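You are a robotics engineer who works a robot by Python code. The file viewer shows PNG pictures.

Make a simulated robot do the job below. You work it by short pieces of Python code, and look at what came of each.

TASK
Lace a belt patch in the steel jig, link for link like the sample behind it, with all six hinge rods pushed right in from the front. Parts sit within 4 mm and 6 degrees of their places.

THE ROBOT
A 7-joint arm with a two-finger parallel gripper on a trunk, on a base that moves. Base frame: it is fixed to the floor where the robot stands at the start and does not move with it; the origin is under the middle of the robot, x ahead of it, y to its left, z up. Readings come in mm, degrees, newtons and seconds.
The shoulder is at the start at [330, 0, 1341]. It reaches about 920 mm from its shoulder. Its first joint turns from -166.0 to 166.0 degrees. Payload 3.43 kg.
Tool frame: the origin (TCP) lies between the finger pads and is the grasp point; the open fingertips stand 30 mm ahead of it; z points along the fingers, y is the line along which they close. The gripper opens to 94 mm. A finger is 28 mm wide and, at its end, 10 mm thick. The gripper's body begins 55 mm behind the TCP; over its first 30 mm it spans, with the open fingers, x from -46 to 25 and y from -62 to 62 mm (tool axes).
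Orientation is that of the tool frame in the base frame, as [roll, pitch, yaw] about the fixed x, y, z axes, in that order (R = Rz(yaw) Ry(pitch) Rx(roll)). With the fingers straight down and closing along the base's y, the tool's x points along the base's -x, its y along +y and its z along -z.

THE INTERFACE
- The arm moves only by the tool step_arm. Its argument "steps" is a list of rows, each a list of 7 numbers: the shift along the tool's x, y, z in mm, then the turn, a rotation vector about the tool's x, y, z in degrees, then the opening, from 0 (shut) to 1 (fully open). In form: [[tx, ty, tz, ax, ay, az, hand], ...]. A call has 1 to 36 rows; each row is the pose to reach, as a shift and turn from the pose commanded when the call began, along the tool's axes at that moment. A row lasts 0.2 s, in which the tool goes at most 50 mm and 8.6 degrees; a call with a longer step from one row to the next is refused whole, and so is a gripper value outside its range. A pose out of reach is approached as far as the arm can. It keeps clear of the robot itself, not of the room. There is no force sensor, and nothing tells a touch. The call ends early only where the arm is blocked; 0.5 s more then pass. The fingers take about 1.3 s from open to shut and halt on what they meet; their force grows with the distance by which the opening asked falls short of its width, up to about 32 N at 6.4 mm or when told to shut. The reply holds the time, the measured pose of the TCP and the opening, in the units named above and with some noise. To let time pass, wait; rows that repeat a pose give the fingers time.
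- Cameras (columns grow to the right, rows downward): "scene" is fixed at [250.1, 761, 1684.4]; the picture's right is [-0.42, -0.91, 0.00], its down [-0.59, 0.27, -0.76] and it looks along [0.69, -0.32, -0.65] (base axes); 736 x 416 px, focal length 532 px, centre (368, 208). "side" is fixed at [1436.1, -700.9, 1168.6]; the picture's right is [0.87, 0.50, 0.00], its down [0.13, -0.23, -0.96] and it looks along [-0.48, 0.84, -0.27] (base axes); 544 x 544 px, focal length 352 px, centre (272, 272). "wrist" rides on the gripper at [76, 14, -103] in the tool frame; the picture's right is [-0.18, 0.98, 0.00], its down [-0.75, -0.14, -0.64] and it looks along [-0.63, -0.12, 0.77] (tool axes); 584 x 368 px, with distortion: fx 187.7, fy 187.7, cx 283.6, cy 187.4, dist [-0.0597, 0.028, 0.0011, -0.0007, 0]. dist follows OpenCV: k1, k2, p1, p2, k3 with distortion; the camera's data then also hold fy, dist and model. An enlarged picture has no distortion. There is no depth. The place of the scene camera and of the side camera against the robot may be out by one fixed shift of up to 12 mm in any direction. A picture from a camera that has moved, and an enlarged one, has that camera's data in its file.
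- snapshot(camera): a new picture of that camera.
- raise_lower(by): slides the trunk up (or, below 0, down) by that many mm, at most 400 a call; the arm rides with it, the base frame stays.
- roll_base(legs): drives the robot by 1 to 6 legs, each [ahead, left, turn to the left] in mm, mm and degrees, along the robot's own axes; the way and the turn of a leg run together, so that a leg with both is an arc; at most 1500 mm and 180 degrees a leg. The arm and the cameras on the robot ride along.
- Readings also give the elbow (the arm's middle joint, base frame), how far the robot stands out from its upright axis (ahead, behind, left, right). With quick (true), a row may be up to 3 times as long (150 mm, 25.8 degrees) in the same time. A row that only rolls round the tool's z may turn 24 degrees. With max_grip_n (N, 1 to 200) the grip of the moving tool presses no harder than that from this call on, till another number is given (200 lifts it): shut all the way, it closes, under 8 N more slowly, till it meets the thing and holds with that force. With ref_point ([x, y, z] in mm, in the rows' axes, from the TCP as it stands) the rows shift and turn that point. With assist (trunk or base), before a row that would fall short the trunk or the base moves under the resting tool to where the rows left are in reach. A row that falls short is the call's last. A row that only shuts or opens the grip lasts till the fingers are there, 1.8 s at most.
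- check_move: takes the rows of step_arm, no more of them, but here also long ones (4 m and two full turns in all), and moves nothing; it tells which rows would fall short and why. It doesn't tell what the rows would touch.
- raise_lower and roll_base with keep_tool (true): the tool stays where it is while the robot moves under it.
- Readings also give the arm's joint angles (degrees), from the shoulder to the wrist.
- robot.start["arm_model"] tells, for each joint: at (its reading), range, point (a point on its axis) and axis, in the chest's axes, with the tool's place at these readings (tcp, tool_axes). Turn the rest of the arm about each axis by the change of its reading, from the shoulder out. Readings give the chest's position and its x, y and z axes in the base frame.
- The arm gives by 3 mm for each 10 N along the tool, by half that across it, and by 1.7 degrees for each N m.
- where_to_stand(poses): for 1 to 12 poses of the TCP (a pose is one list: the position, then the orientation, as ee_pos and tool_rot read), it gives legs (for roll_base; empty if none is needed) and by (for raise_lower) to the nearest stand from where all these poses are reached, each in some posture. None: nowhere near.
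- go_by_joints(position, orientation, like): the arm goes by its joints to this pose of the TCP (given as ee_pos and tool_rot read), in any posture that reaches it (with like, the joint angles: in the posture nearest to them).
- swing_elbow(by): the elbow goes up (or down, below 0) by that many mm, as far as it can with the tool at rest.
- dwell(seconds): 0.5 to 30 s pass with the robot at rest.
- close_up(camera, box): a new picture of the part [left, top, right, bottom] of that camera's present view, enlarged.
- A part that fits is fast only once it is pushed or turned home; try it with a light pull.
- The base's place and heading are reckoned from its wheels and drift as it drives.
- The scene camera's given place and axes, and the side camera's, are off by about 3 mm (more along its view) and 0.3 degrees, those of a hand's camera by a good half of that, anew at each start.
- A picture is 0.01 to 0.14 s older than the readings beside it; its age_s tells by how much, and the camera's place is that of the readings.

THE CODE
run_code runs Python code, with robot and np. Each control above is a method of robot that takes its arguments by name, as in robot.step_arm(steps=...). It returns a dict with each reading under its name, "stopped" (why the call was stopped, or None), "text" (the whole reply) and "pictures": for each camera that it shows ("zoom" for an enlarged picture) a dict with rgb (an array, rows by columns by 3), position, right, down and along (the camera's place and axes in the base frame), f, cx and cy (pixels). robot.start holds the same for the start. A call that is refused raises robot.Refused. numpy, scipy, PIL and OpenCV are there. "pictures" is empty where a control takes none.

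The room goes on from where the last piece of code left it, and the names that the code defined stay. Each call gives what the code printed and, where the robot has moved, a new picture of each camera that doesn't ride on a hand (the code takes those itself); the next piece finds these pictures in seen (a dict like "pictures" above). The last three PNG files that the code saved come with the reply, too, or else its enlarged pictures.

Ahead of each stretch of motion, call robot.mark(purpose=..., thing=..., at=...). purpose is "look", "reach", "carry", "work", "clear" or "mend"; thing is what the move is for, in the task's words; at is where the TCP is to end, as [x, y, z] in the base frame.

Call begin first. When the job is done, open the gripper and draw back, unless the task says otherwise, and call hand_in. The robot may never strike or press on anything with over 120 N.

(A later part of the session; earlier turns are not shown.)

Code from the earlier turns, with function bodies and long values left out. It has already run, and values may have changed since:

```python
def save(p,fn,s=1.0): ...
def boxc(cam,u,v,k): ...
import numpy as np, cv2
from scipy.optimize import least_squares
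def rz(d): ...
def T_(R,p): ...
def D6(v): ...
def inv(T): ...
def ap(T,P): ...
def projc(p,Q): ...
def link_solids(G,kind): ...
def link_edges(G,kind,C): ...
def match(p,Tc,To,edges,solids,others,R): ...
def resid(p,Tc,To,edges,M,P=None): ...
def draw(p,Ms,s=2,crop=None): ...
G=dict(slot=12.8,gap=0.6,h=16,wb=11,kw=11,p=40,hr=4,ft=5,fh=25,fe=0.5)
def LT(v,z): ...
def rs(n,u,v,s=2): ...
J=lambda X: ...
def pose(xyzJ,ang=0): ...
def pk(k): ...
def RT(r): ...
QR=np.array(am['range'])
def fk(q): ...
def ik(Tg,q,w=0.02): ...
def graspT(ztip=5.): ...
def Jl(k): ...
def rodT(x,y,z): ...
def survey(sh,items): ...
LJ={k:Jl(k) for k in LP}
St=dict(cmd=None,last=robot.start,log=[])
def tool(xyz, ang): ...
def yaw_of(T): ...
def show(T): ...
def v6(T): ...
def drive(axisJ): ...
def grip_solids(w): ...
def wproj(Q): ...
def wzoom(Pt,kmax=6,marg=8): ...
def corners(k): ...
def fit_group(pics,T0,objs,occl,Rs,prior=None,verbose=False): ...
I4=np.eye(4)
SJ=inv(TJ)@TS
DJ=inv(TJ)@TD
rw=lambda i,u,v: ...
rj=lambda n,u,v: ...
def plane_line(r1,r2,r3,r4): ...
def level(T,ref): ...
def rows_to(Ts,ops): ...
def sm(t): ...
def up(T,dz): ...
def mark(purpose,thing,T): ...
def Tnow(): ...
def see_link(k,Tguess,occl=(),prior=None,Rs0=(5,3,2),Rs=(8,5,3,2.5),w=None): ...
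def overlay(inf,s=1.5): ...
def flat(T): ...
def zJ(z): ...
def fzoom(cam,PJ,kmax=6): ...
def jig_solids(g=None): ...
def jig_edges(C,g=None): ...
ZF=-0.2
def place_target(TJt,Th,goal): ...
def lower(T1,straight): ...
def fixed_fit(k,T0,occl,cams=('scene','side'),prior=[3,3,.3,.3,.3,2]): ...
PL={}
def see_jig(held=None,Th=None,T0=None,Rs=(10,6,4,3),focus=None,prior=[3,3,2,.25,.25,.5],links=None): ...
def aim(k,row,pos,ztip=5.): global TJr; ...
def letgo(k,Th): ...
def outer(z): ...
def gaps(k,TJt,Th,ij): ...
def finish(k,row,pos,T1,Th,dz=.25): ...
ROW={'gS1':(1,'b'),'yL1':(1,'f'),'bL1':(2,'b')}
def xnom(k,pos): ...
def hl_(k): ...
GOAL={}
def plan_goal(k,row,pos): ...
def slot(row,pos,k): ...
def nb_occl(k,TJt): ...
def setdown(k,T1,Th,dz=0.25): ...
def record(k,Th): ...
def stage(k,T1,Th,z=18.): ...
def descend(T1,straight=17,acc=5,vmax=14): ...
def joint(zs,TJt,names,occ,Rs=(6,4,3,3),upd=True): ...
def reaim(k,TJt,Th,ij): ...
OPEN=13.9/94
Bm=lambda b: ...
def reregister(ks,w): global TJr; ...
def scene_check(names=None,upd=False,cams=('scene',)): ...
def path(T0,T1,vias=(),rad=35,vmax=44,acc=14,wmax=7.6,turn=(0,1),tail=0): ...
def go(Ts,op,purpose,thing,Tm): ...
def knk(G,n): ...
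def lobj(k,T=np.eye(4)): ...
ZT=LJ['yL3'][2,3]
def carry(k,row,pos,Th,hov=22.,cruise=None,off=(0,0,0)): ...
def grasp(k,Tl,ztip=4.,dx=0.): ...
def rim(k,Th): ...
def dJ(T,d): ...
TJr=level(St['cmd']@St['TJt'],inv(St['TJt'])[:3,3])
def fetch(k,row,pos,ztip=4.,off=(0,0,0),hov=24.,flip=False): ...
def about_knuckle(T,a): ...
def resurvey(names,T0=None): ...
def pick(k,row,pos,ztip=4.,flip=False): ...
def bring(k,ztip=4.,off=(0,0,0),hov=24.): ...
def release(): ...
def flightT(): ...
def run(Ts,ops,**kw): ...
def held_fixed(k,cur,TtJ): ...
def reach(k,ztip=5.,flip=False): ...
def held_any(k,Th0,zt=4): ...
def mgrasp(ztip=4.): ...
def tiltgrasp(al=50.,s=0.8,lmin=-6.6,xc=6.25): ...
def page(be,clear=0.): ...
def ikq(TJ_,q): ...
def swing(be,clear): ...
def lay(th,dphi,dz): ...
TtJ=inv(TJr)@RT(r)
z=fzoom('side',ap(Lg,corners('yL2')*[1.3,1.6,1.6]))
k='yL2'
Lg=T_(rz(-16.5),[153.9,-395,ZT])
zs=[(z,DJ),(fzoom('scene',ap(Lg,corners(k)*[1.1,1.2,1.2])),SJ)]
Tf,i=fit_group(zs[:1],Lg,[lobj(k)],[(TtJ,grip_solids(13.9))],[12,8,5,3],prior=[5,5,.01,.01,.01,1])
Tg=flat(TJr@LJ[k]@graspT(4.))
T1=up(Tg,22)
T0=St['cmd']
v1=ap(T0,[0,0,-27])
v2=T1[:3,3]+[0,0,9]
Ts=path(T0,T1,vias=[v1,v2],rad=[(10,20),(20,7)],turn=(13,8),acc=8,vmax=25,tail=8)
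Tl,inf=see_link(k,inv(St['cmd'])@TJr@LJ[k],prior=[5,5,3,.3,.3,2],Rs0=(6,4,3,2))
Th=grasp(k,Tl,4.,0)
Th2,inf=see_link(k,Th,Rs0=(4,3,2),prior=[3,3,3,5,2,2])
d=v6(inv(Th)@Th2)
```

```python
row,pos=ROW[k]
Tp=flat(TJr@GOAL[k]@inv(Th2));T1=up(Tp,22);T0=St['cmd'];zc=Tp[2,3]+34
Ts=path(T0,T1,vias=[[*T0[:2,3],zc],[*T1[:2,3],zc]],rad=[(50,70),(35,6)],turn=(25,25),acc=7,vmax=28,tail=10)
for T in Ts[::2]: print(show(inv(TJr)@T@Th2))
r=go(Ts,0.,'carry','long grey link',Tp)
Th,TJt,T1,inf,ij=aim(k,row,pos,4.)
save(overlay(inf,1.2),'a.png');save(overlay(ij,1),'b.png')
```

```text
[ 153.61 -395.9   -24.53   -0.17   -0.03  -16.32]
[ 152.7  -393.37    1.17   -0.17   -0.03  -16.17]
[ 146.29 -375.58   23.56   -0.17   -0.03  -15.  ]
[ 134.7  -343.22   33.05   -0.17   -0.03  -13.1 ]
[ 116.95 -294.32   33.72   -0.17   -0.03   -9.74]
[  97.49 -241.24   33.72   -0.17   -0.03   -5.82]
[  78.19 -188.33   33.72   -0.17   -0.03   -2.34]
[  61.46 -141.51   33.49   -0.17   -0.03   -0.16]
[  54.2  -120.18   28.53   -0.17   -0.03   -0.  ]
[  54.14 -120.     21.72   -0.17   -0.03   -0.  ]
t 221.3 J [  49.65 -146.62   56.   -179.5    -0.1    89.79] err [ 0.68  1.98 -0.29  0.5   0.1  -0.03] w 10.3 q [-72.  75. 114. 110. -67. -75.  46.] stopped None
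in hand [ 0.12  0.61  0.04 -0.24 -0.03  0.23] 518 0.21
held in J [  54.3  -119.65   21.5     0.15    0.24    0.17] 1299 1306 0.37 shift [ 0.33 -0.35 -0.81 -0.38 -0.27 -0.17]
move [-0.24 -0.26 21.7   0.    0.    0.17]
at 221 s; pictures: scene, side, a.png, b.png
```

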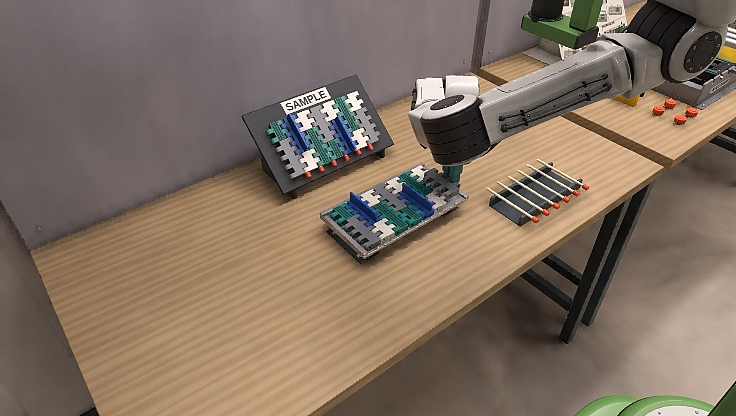

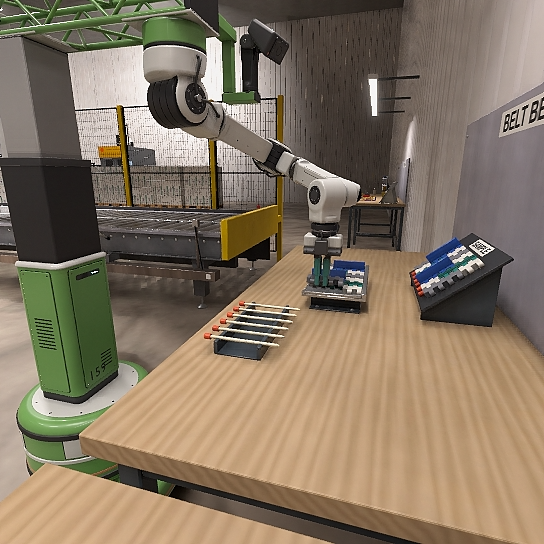

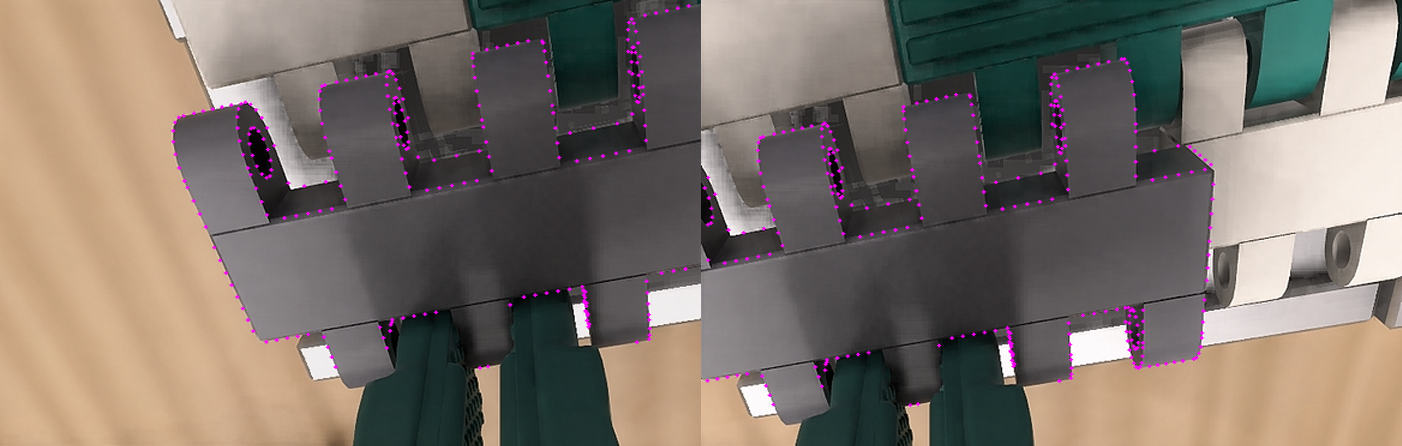

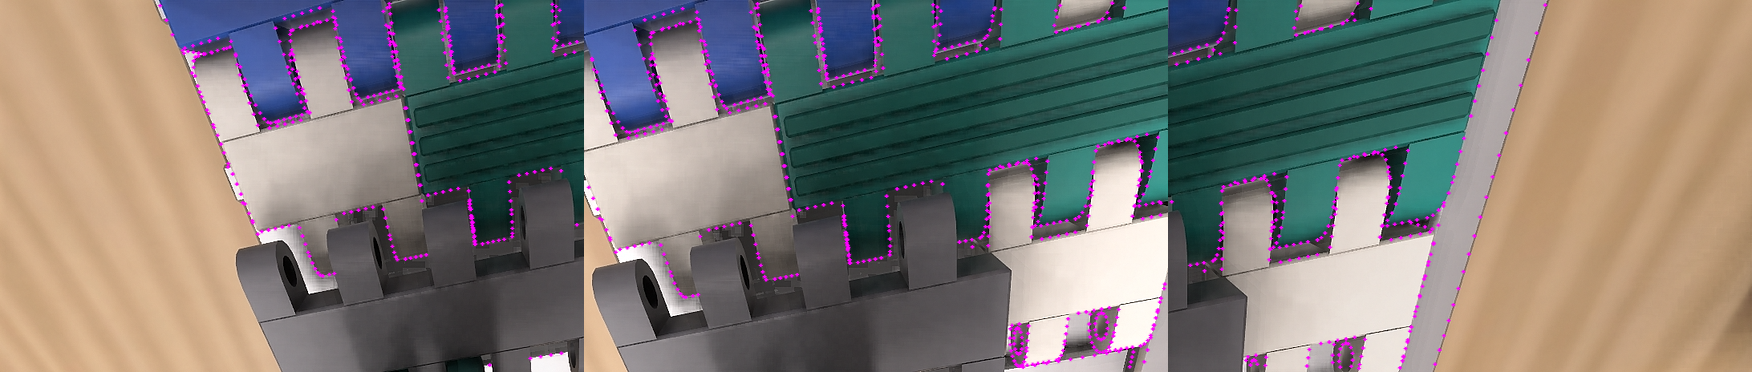

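```python
T1=reaim(k,TJt,Th,ij)
for j in ['wS3','gL2','wS5']: print(j,show(PL[j]))
Tr=up(T1,17.3)
mark('carry','long grey link',T1);run(path(St['cmd'],Tr,acc=4,vmax=9),0.)
TJt,cur,dx,inf=rim(k,Th)
Tf,i=held_fixed(k,cur,inv(TJt));print('fixed cams',show(Tf),i['e'])
z=wzoom(ap(Th,[[35,-28,0],[65,28,0],[35,28,16],[65,-28,16]]));save(z,'a.png',1.6)
z=fzoom('side',ap(cur,[[20,-28,-16],[70,-28,20]]));save(z,'b.png',1.4)
```

```text
joint e 0.22 jig pts 60 frame change [ 0.08  0.   -0.27  0.06 -0.07  0.  ]
   wS4 [129.01 -40.84   0.18] change [-0.01 -0.01  0.01] 22
   bL2 [ 54.03 -39.52   0.59] change [-0.16  0.04 -0.15] 305
   gL2 [104.34 -79.89  -0.04] change [ 0.05 -0.04 -0.12] 421
   wS3 [ 29.9  -79.93   0.16] change [-0.12  0.04 -0.  ] 221
   wS5 [ 128.71 -120.33    0.46] change [ 0.08 -0.07  0.12] 268
goal yL2 54.08 -119.9 margins 0.53 0.53
held [  54.24 -119.63   21.82    0.09    0.31    0.17] move [-0.26 -0.23 22.02  0.    0.    0.17]
wS3 [ 29.9  -79.93  -0.2    0.     0.     0.16]
gL2 [104.34 -79.89  -0.2    0.     0.    -0.04]
wS5 [ 128.71 -120.33   -0.2     0.      0.      0.46]
t 222.0 J [  48.81 -148.78   52.   -179.6    -0.3    89.69] err [-1.22  1.38 -1.01  0.4   0.3  -0.09] w 10.3 q [-72.  75. 114. 110. -67. -74.  46.] stopped None
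at rim [  53.82 -120.58   17.19    0.09    0.29    0.14] knuckle x off -0.31 0.23 0.18
fixed cams [  54.03 -120.72   17.15    0.11    0.44    0.1 ] 0.24
at 222 s; pictures: scene, side, a.png, b.png
```

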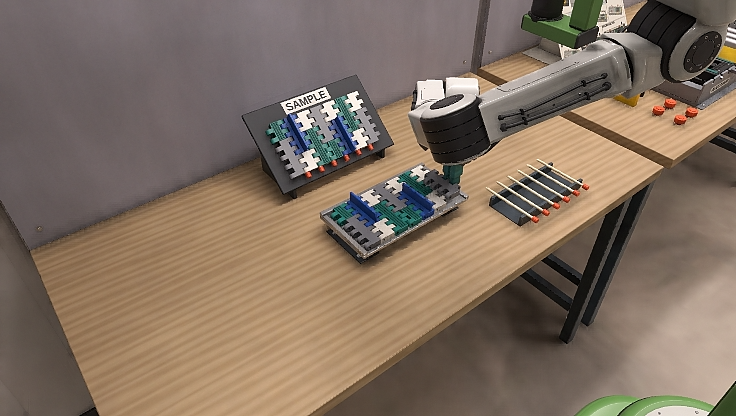

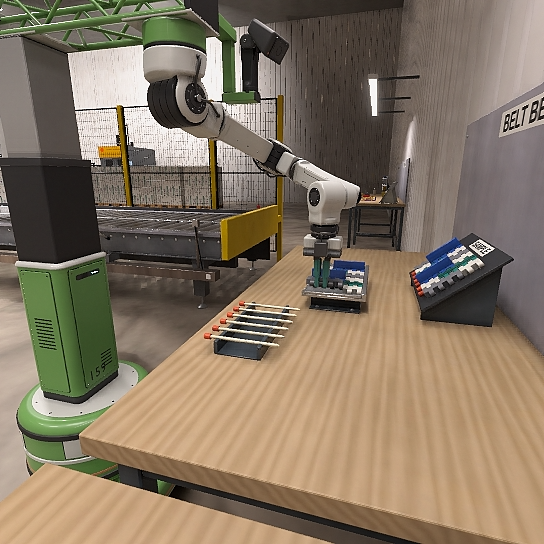

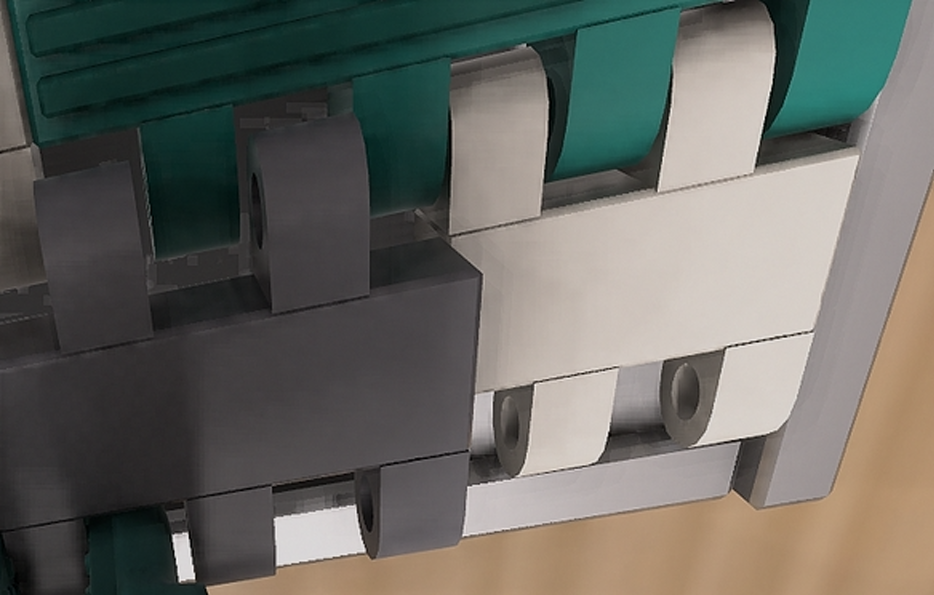

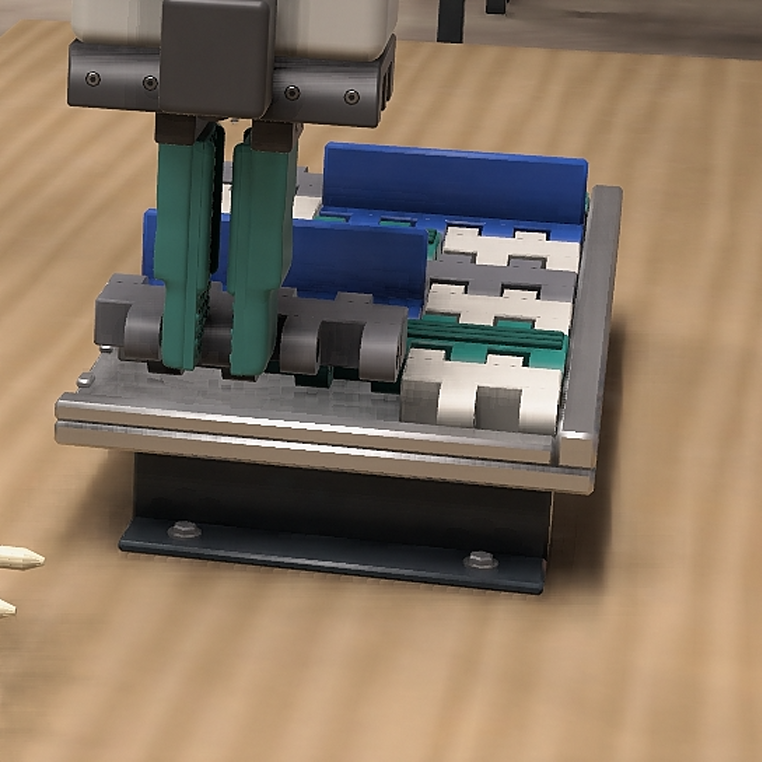

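```python
Tn=St['cmd'].copy();Tn[:3,3]+=TJr[:3,:3]@np.array([0.05,0.6,-13.3])
run(path(St['cmd'],Tn,acc=3,vmax=6),0.)
Th3,TJt,cur,i1=held_any(k,Th);print('slip',v6(inv(Th)@Th3))
print('fingertip z',ap(inv(TJt),[[-14,0,30],[14,0,30]]))
save(overlay(i1,1.3),'a.png')
z=fzoom('side',ap(cur,[[-55,-28,-6],[70,-28,20]]));save(z,'b.png',1.4)
```

```text
t 223.3 J [  47.52 -145.68   39.2  -179.8    -0.2    89.59] err [ 1.27  0.02 -1.51  0.2   0.2   0.01] w 10.3 q [-72.  74. 115. 108. -66. -73.  47.] stopped None
held [  53.74 -119.27    3.79   -0.08   -0.11    0.  ] far knuckle [ 53.73 -99.26  11.66] near [  53.73 -139.26   11.72] 0.19 0.29
slip [-0.    0.09  0.01 -0.49 -0.    0.01]
fingertip z [[  47.21 -160.68    7.26]
 [  47.32 -132.69    7.58]]
at 223 s; pictures: scene, side, a.png, b.png
```

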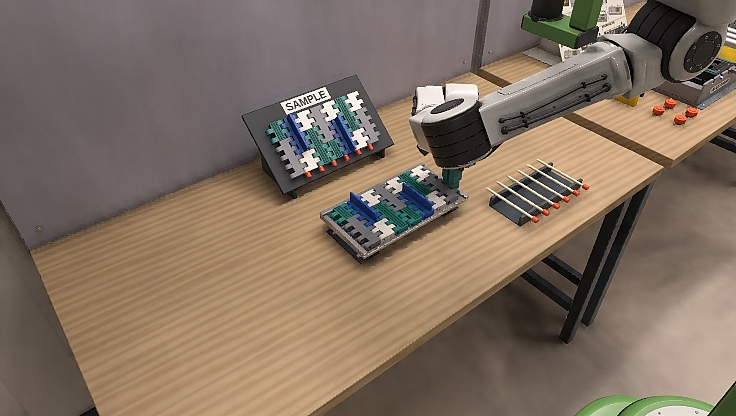

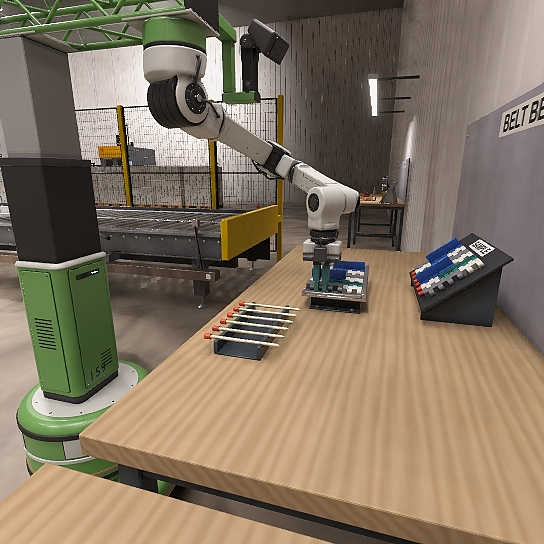

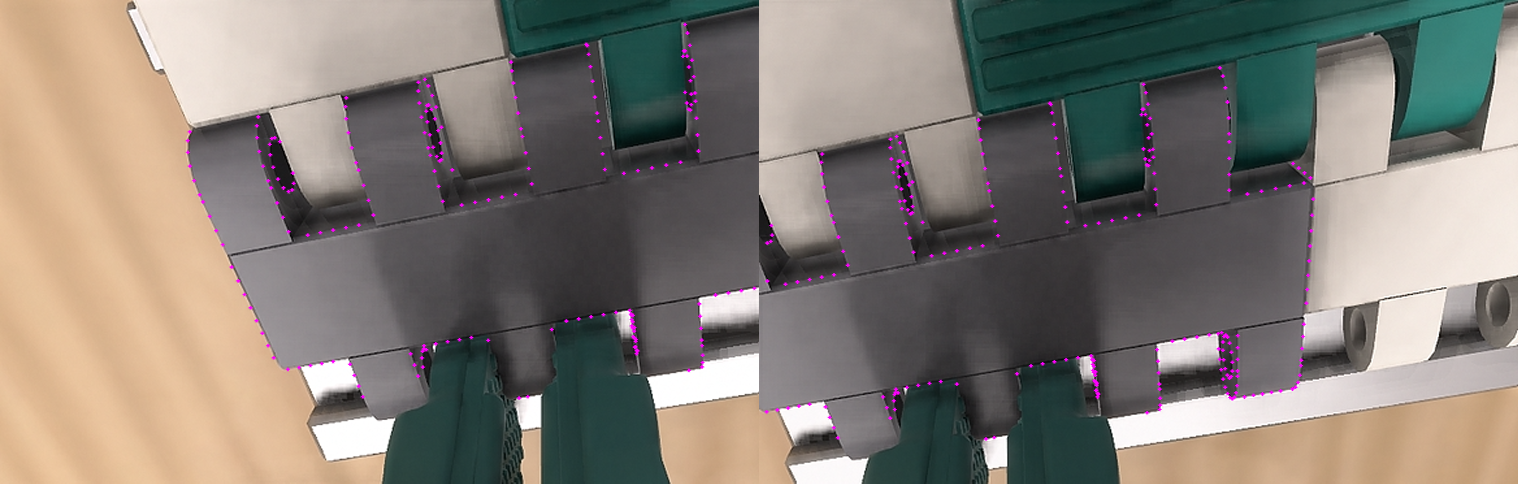

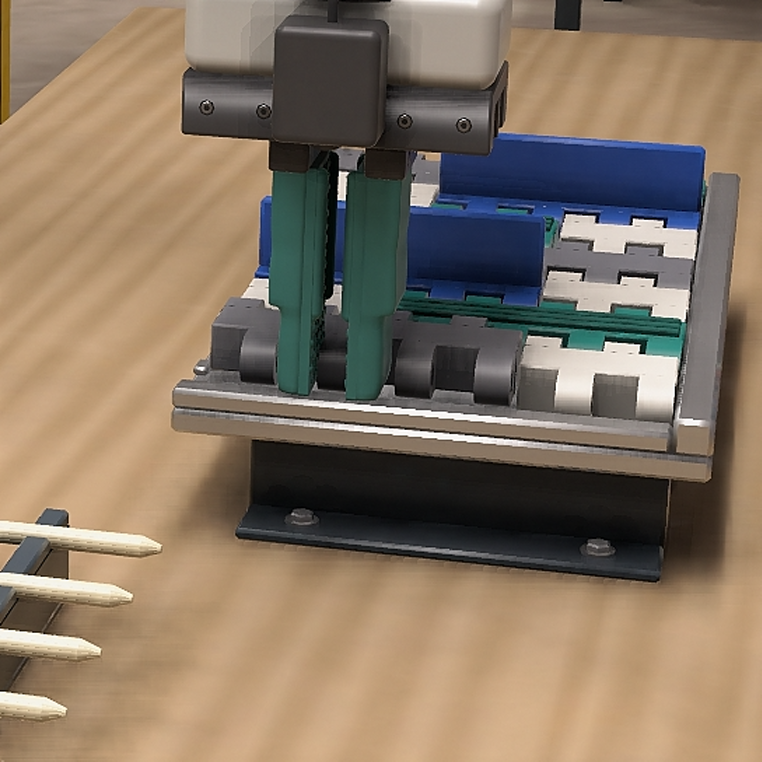

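```python
mark('clear','long grey link',St['cmd']);release()
Tg_=Th3@T_(I4[:3,:3],[0,0,-4])
Th4,TJt,cur,i1=held_any(k,Tg_)
save(overlay(i1,1.3),'a.png')
z=fzoom('side',ap(cur,[[-55,-28,-6],[70,-28,20]]));save(z,'b.png',1.4)
```

```text
t 224.1 J [  47.39 -146.16   39.   -179.8    -0.2    89.59] err [ 0.78 -0.1  -1.31  0.2   0.2   0.01] w 11.6 q [-72.  74. 115. 108. -66. -73.  47.] stopped None
w 11.6
held [  54.01 -119.11   -0.55   -0.14   -0.11   -0.03] far knuckle [ 54.   -99.09   7.3 ] near [  53.98 -139.09    7.4 ] 0.23 0.31
at 225 s; pictures: scene, side, a.png, b.png
```

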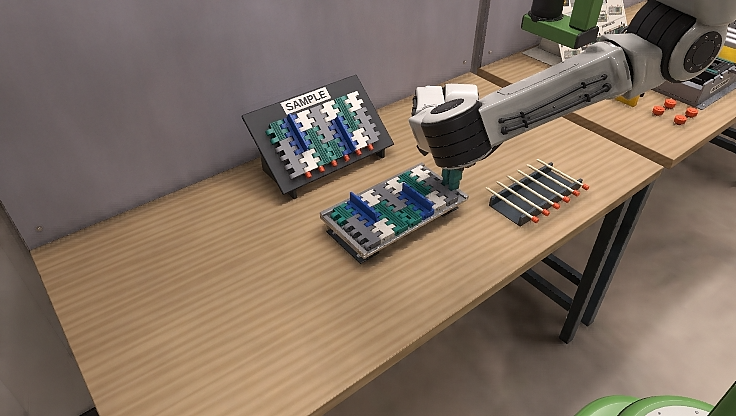

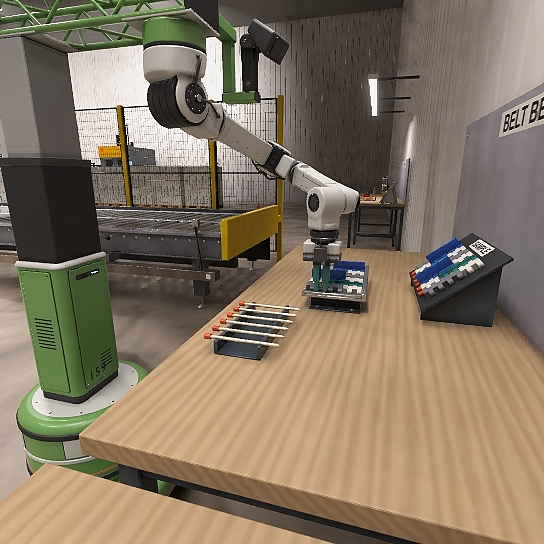

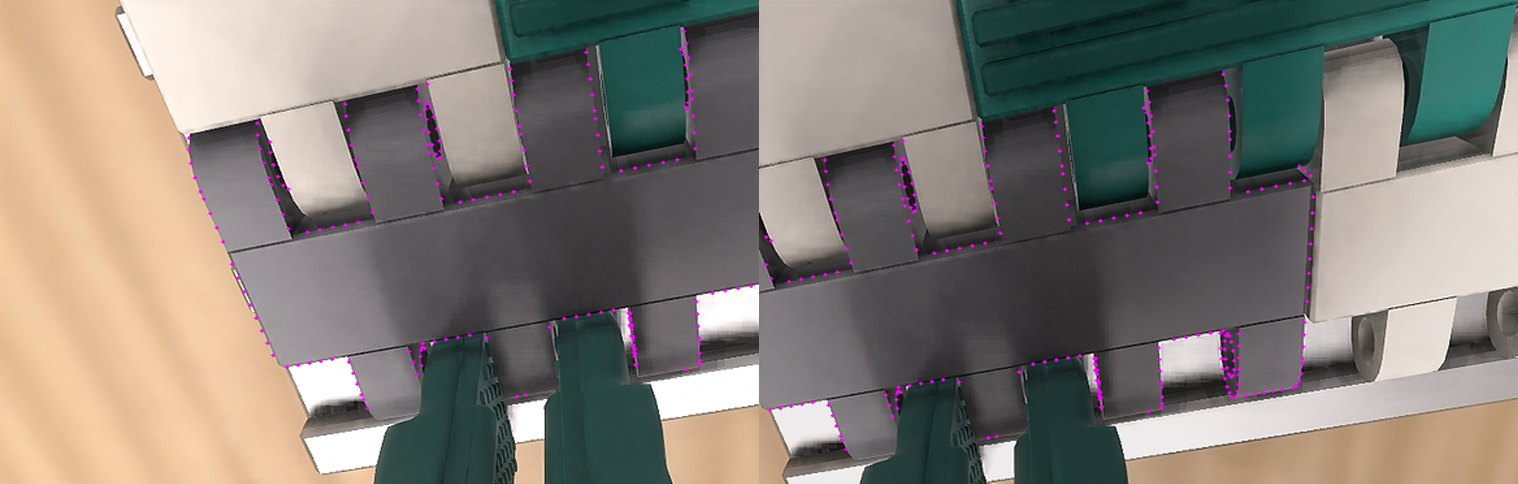

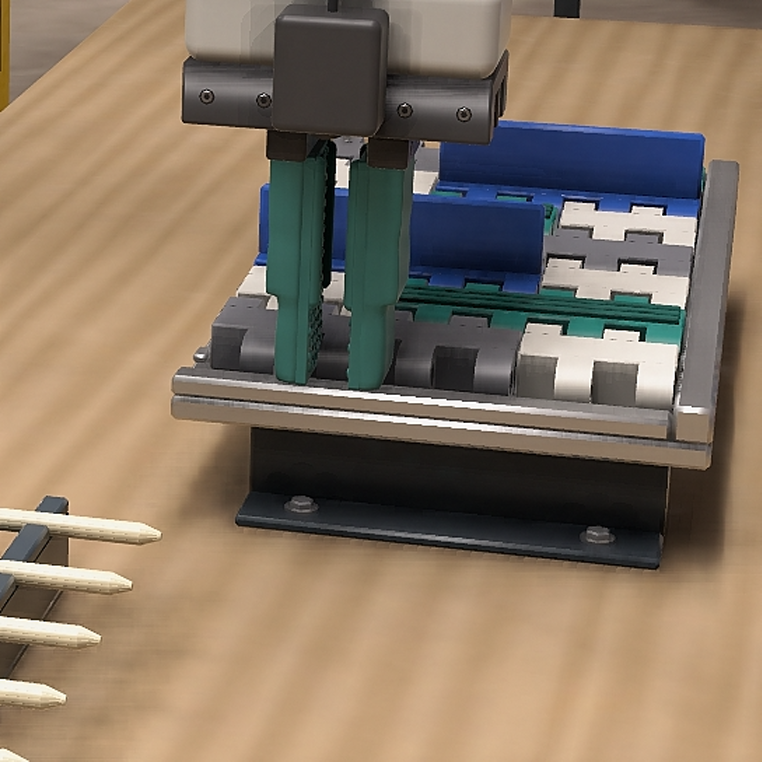

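```python
PL['yL2']=T_(rz(0),[54.0,-119.15,ZF])
print('scene cam in J',SJ[:3,3],'side',DJ[:3,3])
z1=fzoom('scene',np.array([[-160,-230,-17],[-160,-330,-17],[-100,-230,-17]]));save(z1,'a.png',1.6)
z2=fzoom('side',np.array([[-160,-440,-17],[-160,-330,-17],[20,-440,-17]]));save(z2,'b.png',1.8)
z3=robot.close_up(camera='side',box=[400,230,490,320])['pictures']['zoom'];save(z3,'c.png',1.6)
print(QR)
import inspect
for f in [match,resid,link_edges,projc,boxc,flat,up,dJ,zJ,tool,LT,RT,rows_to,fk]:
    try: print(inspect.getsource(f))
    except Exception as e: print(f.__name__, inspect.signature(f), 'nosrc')
```

```text
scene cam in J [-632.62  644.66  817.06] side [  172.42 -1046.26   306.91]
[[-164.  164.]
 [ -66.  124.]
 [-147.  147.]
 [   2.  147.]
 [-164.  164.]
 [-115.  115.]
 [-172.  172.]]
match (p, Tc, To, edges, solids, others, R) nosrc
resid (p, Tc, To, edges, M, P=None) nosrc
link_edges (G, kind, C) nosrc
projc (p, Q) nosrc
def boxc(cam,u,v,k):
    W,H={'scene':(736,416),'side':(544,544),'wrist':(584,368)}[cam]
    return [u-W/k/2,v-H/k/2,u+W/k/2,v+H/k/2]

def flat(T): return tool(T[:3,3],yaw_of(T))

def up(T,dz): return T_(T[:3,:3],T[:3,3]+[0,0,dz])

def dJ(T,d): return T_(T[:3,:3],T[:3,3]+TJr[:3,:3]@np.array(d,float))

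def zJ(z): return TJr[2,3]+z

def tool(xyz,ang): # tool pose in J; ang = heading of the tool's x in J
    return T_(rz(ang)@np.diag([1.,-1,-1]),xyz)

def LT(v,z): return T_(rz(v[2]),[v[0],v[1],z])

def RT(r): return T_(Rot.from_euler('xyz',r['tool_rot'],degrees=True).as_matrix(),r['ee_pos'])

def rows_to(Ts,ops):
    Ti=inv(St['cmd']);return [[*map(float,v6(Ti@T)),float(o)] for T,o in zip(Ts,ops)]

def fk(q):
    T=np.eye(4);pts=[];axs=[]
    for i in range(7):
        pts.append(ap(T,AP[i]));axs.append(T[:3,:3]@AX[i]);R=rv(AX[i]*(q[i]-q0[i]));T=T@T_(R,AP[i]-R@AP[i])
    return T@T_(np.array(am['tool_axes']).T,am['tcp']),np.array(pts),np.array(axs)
at 225 s; pictures: a.png, b.png, c.png
```

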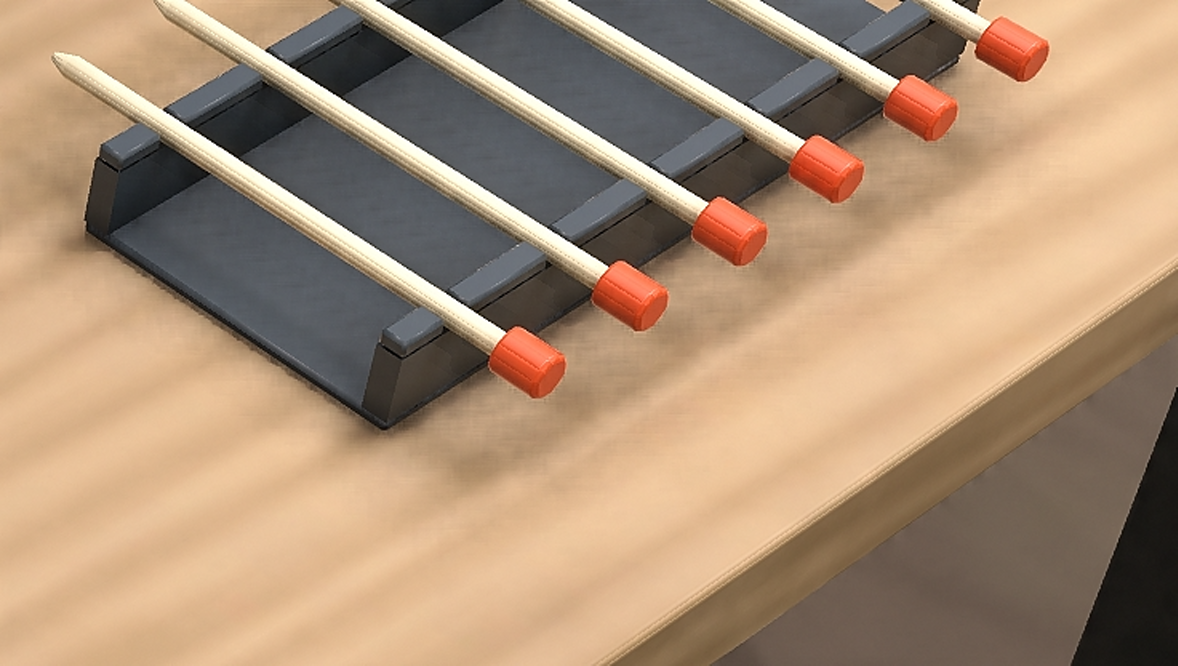

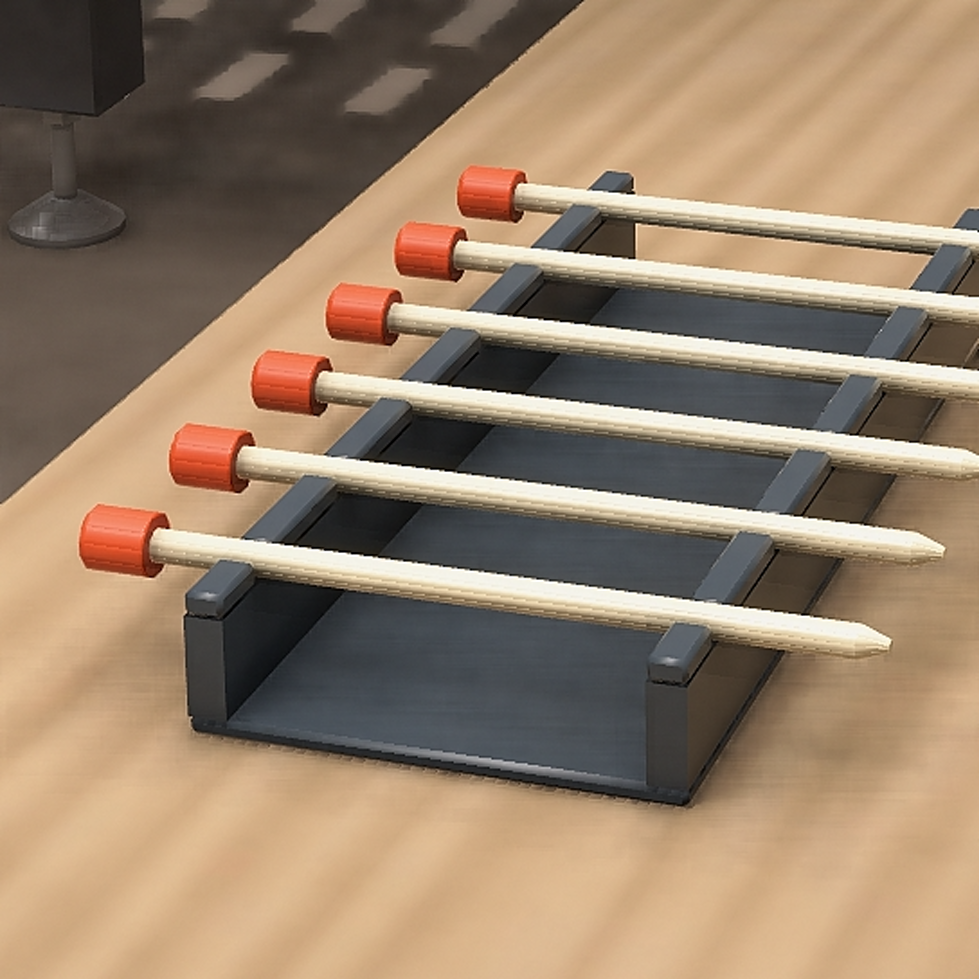

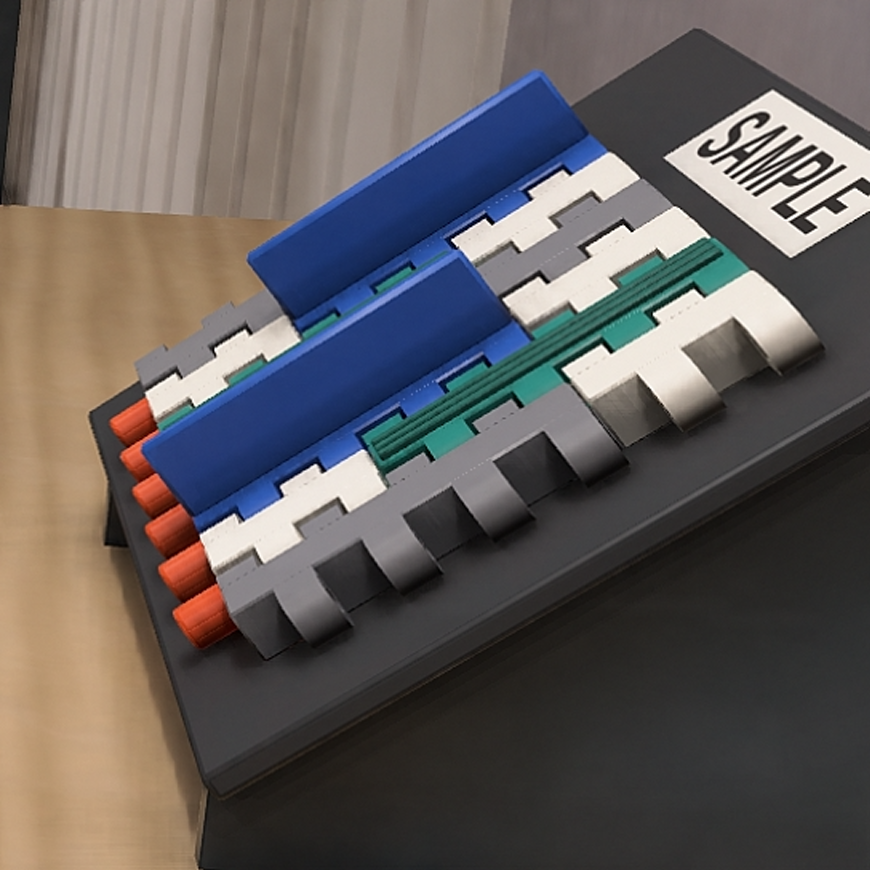

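```python
E=link_edges(G,'yL2',np.array([0,-100,100.]))
print(type(E),len(E));
for e in E: print(np.shape(e), np.array(e)[:3])
print(link_solids(G,'wS1'))
M=i1['Ms'][0][3];print({k_:np.shape(v) for k_,v in M.items()})
import dis
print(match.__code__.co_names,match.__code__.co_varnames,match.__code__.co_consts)
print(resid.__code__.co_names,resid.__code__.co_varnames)
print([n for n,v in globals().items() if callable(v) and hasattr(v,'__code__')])
```

```text
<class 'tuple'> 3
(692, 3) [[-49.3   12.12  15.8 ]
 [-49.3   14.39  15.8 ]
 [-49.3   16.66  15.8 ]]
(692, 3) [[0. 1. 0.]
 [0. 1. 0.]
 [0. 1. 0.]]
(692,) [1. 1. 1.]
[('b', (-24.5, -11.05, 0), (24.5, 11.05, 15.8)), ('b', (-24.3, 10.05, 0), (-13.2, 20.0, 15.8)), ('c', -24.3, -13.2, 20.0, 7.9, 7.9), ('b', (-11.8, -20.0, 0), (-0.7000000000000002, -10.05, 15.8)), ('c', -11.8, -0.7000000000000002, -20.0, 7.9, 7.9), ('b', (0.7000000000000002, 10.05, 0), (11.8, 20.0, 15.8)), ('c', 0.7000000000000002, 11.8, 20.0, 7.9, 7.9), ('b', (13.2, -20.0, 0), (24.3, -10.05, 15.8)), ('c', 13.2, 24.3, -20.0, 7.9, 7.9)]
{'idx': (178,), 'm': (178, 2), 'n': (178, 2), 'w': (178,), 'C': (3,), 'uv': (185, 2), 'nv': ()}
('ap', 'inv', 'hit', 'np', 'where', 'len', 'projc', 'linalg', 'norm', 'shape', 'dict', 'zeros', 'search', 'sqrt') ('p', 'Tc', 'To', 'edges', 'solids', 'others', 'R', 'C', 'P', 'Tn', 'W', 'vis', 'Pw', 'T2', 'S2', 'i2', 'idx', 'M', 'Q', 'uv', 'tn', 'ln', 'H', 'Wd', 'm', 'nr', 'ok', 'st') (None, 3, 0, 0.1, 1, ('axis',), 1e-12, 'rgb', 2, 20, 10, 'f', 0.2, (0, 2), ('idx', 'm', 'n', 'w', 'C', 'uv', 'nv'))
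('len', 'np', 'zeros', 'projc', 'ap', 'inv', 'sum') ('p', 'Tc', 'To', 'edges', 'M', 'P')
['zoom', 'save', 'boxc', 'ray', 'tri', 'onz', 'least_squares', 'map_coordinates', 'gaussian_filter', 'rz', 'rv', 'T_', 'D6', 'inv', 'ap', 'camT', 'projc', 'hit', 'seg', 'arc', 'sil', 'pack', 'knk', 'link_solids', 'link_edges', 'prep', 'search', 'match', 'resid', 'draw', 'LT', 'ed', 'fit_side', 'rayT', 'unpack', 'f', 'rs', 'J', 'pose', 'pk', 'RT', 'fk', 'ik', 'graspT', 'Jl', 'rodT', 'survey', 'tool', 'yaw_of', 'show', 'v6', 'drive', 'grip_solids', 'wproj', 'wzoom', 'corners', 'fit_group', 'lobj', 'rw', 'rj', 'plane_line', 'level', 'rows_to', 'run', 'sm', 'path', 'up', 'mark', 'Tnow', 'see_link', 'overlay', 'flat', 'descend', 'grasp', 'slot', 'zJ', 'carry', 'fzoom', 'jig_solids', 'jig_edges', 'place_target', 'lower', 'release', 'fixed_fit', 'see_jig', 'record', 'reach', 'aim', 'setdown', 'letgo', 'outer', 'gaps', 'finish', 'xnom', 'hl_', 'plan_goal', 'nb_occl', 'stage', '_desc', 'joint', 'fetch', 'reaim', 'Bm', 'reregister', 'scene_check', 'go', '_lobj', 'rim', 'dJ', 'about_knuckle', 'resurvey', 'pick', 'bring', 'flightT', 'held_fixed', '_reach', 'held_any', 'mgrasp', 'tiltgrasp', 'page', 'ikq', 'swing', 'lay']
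at 225 s; pictures: none, as the robot has not moved
```

```python
RG=dict(rh=7.,lh=16.,rs=3.,L=146.,lt=8.,rt=1.2,ch=.9)
def rod_edges(g,C,part=None):
    P=[];Tn=[];W=[]
    d=np.hypot(C[1],C[2]);a0=np.arctan2(C[2],C[1])
    def line(x0,x1,r0,r1,n,w=1.):
        for s in(1,-1):
            t=(np.arange(n)+.5)/n;x=x0+(x1-x0)*t;r=r0+(r1-r0)*t;a=a0+s*np.arccos(np.clip(r/d,0,1))
            p=np.c_[x,r*np.cos(a),r*np.sin(a)];tt=p[-1]-p[0];P.append(p);Tn.append(np.tile(tt/np.linalg.norm(tt),(n,1)));W.append(np.full(n,w))
    def circ(x,r,a,w=1.):
        P.append(np.c_[np.full(len(a),x),r*np.cos(a),r*np.sin(a)]);Tn.append(np.c_[0*a,-np.sin(a),np.cos(a)]);W.append(np.full(len(a),w))
    line(-g['lh']+2,-2,g['rh'],g['rh'],8)
    line(2,g['L']-g['lt']-1,g['rs'],g['rs'],60)
    line(g['L']-g['lt']+.7,g['L']-.7,g['rs']-.16,g['rt']+.16,5)
    near=a0+np.linspace(-1.25,1.25,12);far=near+np.pi
    for x,s in((-g['lh'],-1),(0,1)):
        v=np.array([s*(C[0]-x),d]);v/=np.linalg.norm(v)       # view direction against the end face
        for aa,sg in((near,1),(far,-1)):
            if (v[0]>0)==(sg>0): continue                       # keep the arc that lies on the outline
            nx,nr=v[1],abs(v[0]);c=g['ch']
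            circ(x-s*c+s*c*nx,g['rh']-c+c*nr,aa)
    circ(g['L'],g['rt'],(far if C[0]>g['L'] else near)[[3,5,6,8]])
    return np.vstack(P),np.vstack(Tn),np.concatenate(W)
def rod_solids(g): return [('c',-g['lh']+1.2,-1.2,0,0,g['rh']-.6),('c',-1,g['L']-g['lt'],0,0,g['rs']-.5)]
def robj(T=np.eye(4)): return (T,lambda C:rod_edges(RG,C),rod_solids(RG))
RK=[T_(I4[:3,:3],[-134.7,y,-17]) for y in (-239.2,-279.1,-319.1,-359.1,-398.9,-439.0)]
zr=[(fzoom('scene',np.array([[-155,-232,-17],[-155,-330,-17],[15,-232,-17],[15,-330,-17]])),SJ),(fzoom('scene',np.array([[-155,-350,-17],[-155,-446,-17],[15,-350,-17],[15,-446,-17]])),SJ),
    (fzoom('side',np.array([[-155,-446,-17],[-60,-232,-17]])),DJ),(fzoom('side',np.array([[-80,-446,-17],[20,-232,-17]])),DJ)]
keys=['rh','lh','rs','L','lt','rt']
for R in (8,5,3,2.5):
    Ms=[(p,Tc,i,match(p,Tc,RK[i],robj()[1],rod_solids(RG),[],R)) for p,Tc in zr for i in range(6)];Ms=[m for m in Ms if len(m[3]['idx'])]
    def f(v):
        g=dict(RG,**{k_:RG[k_]+v[j] for j,k_ in enumerate(keys)})
        return np.concatenate([resid(p,Tc,RK[i]@D6(np.insert(v[6+5*i:11+5*i],3,0)),None,M,rod_edges(g,M['C'])[0]) for p,Tc,i,M in Ms]+[v/5])
    s=least_squares(f,np.zeros(36),loss='cauchy',f_scale=.7);v=s.x
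    RG.update({k_:RG[k_]+v[j] for j,k_ in enumerate(keys)});RK=[RK[i]@D6(np.insert(v[6+5*i:11+5*i],3,0)) for i in range(6)]
    print({k_:round(RG[k_],2) for k_ in keys},np.median(np.abs(s.fun[:-36])))
for T in RK: print(show(T))
save(draw(zr[0][0],[m[3] for m in Ms if m[0] is zr[0][0]],2),'a.png');save(draw(zr[2][0],[m[3] for m in Ms if m[0] is zr[2][0]],2),'b.png')
```

```text
{'rh': np.float64(6.28), 'lh': np.float64(14.01), 'rs': np.float64(2.92), 'L': np.float64(146.95), 'lt': np.float64(6.09), 'rt': np.float64(0.83)} 0.43182966632373787
{'rh': np.float64(6.3), 'lh': np.float64(13.99), 'rs': np.float64(2.85), 'L': np.float64(146.92), 'lt': np.float64(6.54), 'rt': np.float64(0.76)} 0.3505670988919449
{'rh': np.float64(6.3), 'lh': np.float64(13.99), 'rs': np.float64(2.86), 'L': np.float64(146.94), 'lt': np.float64(6.51), 'rt': np.float64(0.75)} 0.33569787028874687
{'rh': np.float64(6.29), 'lh': np.float64(13.99), 'rs': np.float64(2.87), 'L': np.float64(146.94), 'lt': np.float64(6.34), 'rt': np.float64(0.74)} 0.33646637493752174
[-135.84 -239.65  -16.64   -0.     -0.16    0.03]
[-135.87 -279.53  -16.64    0.     -0.15   -0.01]
[-135.9  -319.44  -16.67    0.     -0.17   -0.02]
[-135.97 -359.29  -16.61    0.     -0.13   -0.08]
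[-136.   -399.19  -16.63    0.     -0.15   -0.09]
[-135.93 -439.22  -16.63    0.     -0.16   -0.03]
at 225 s; pictures: a.png, b.png
```

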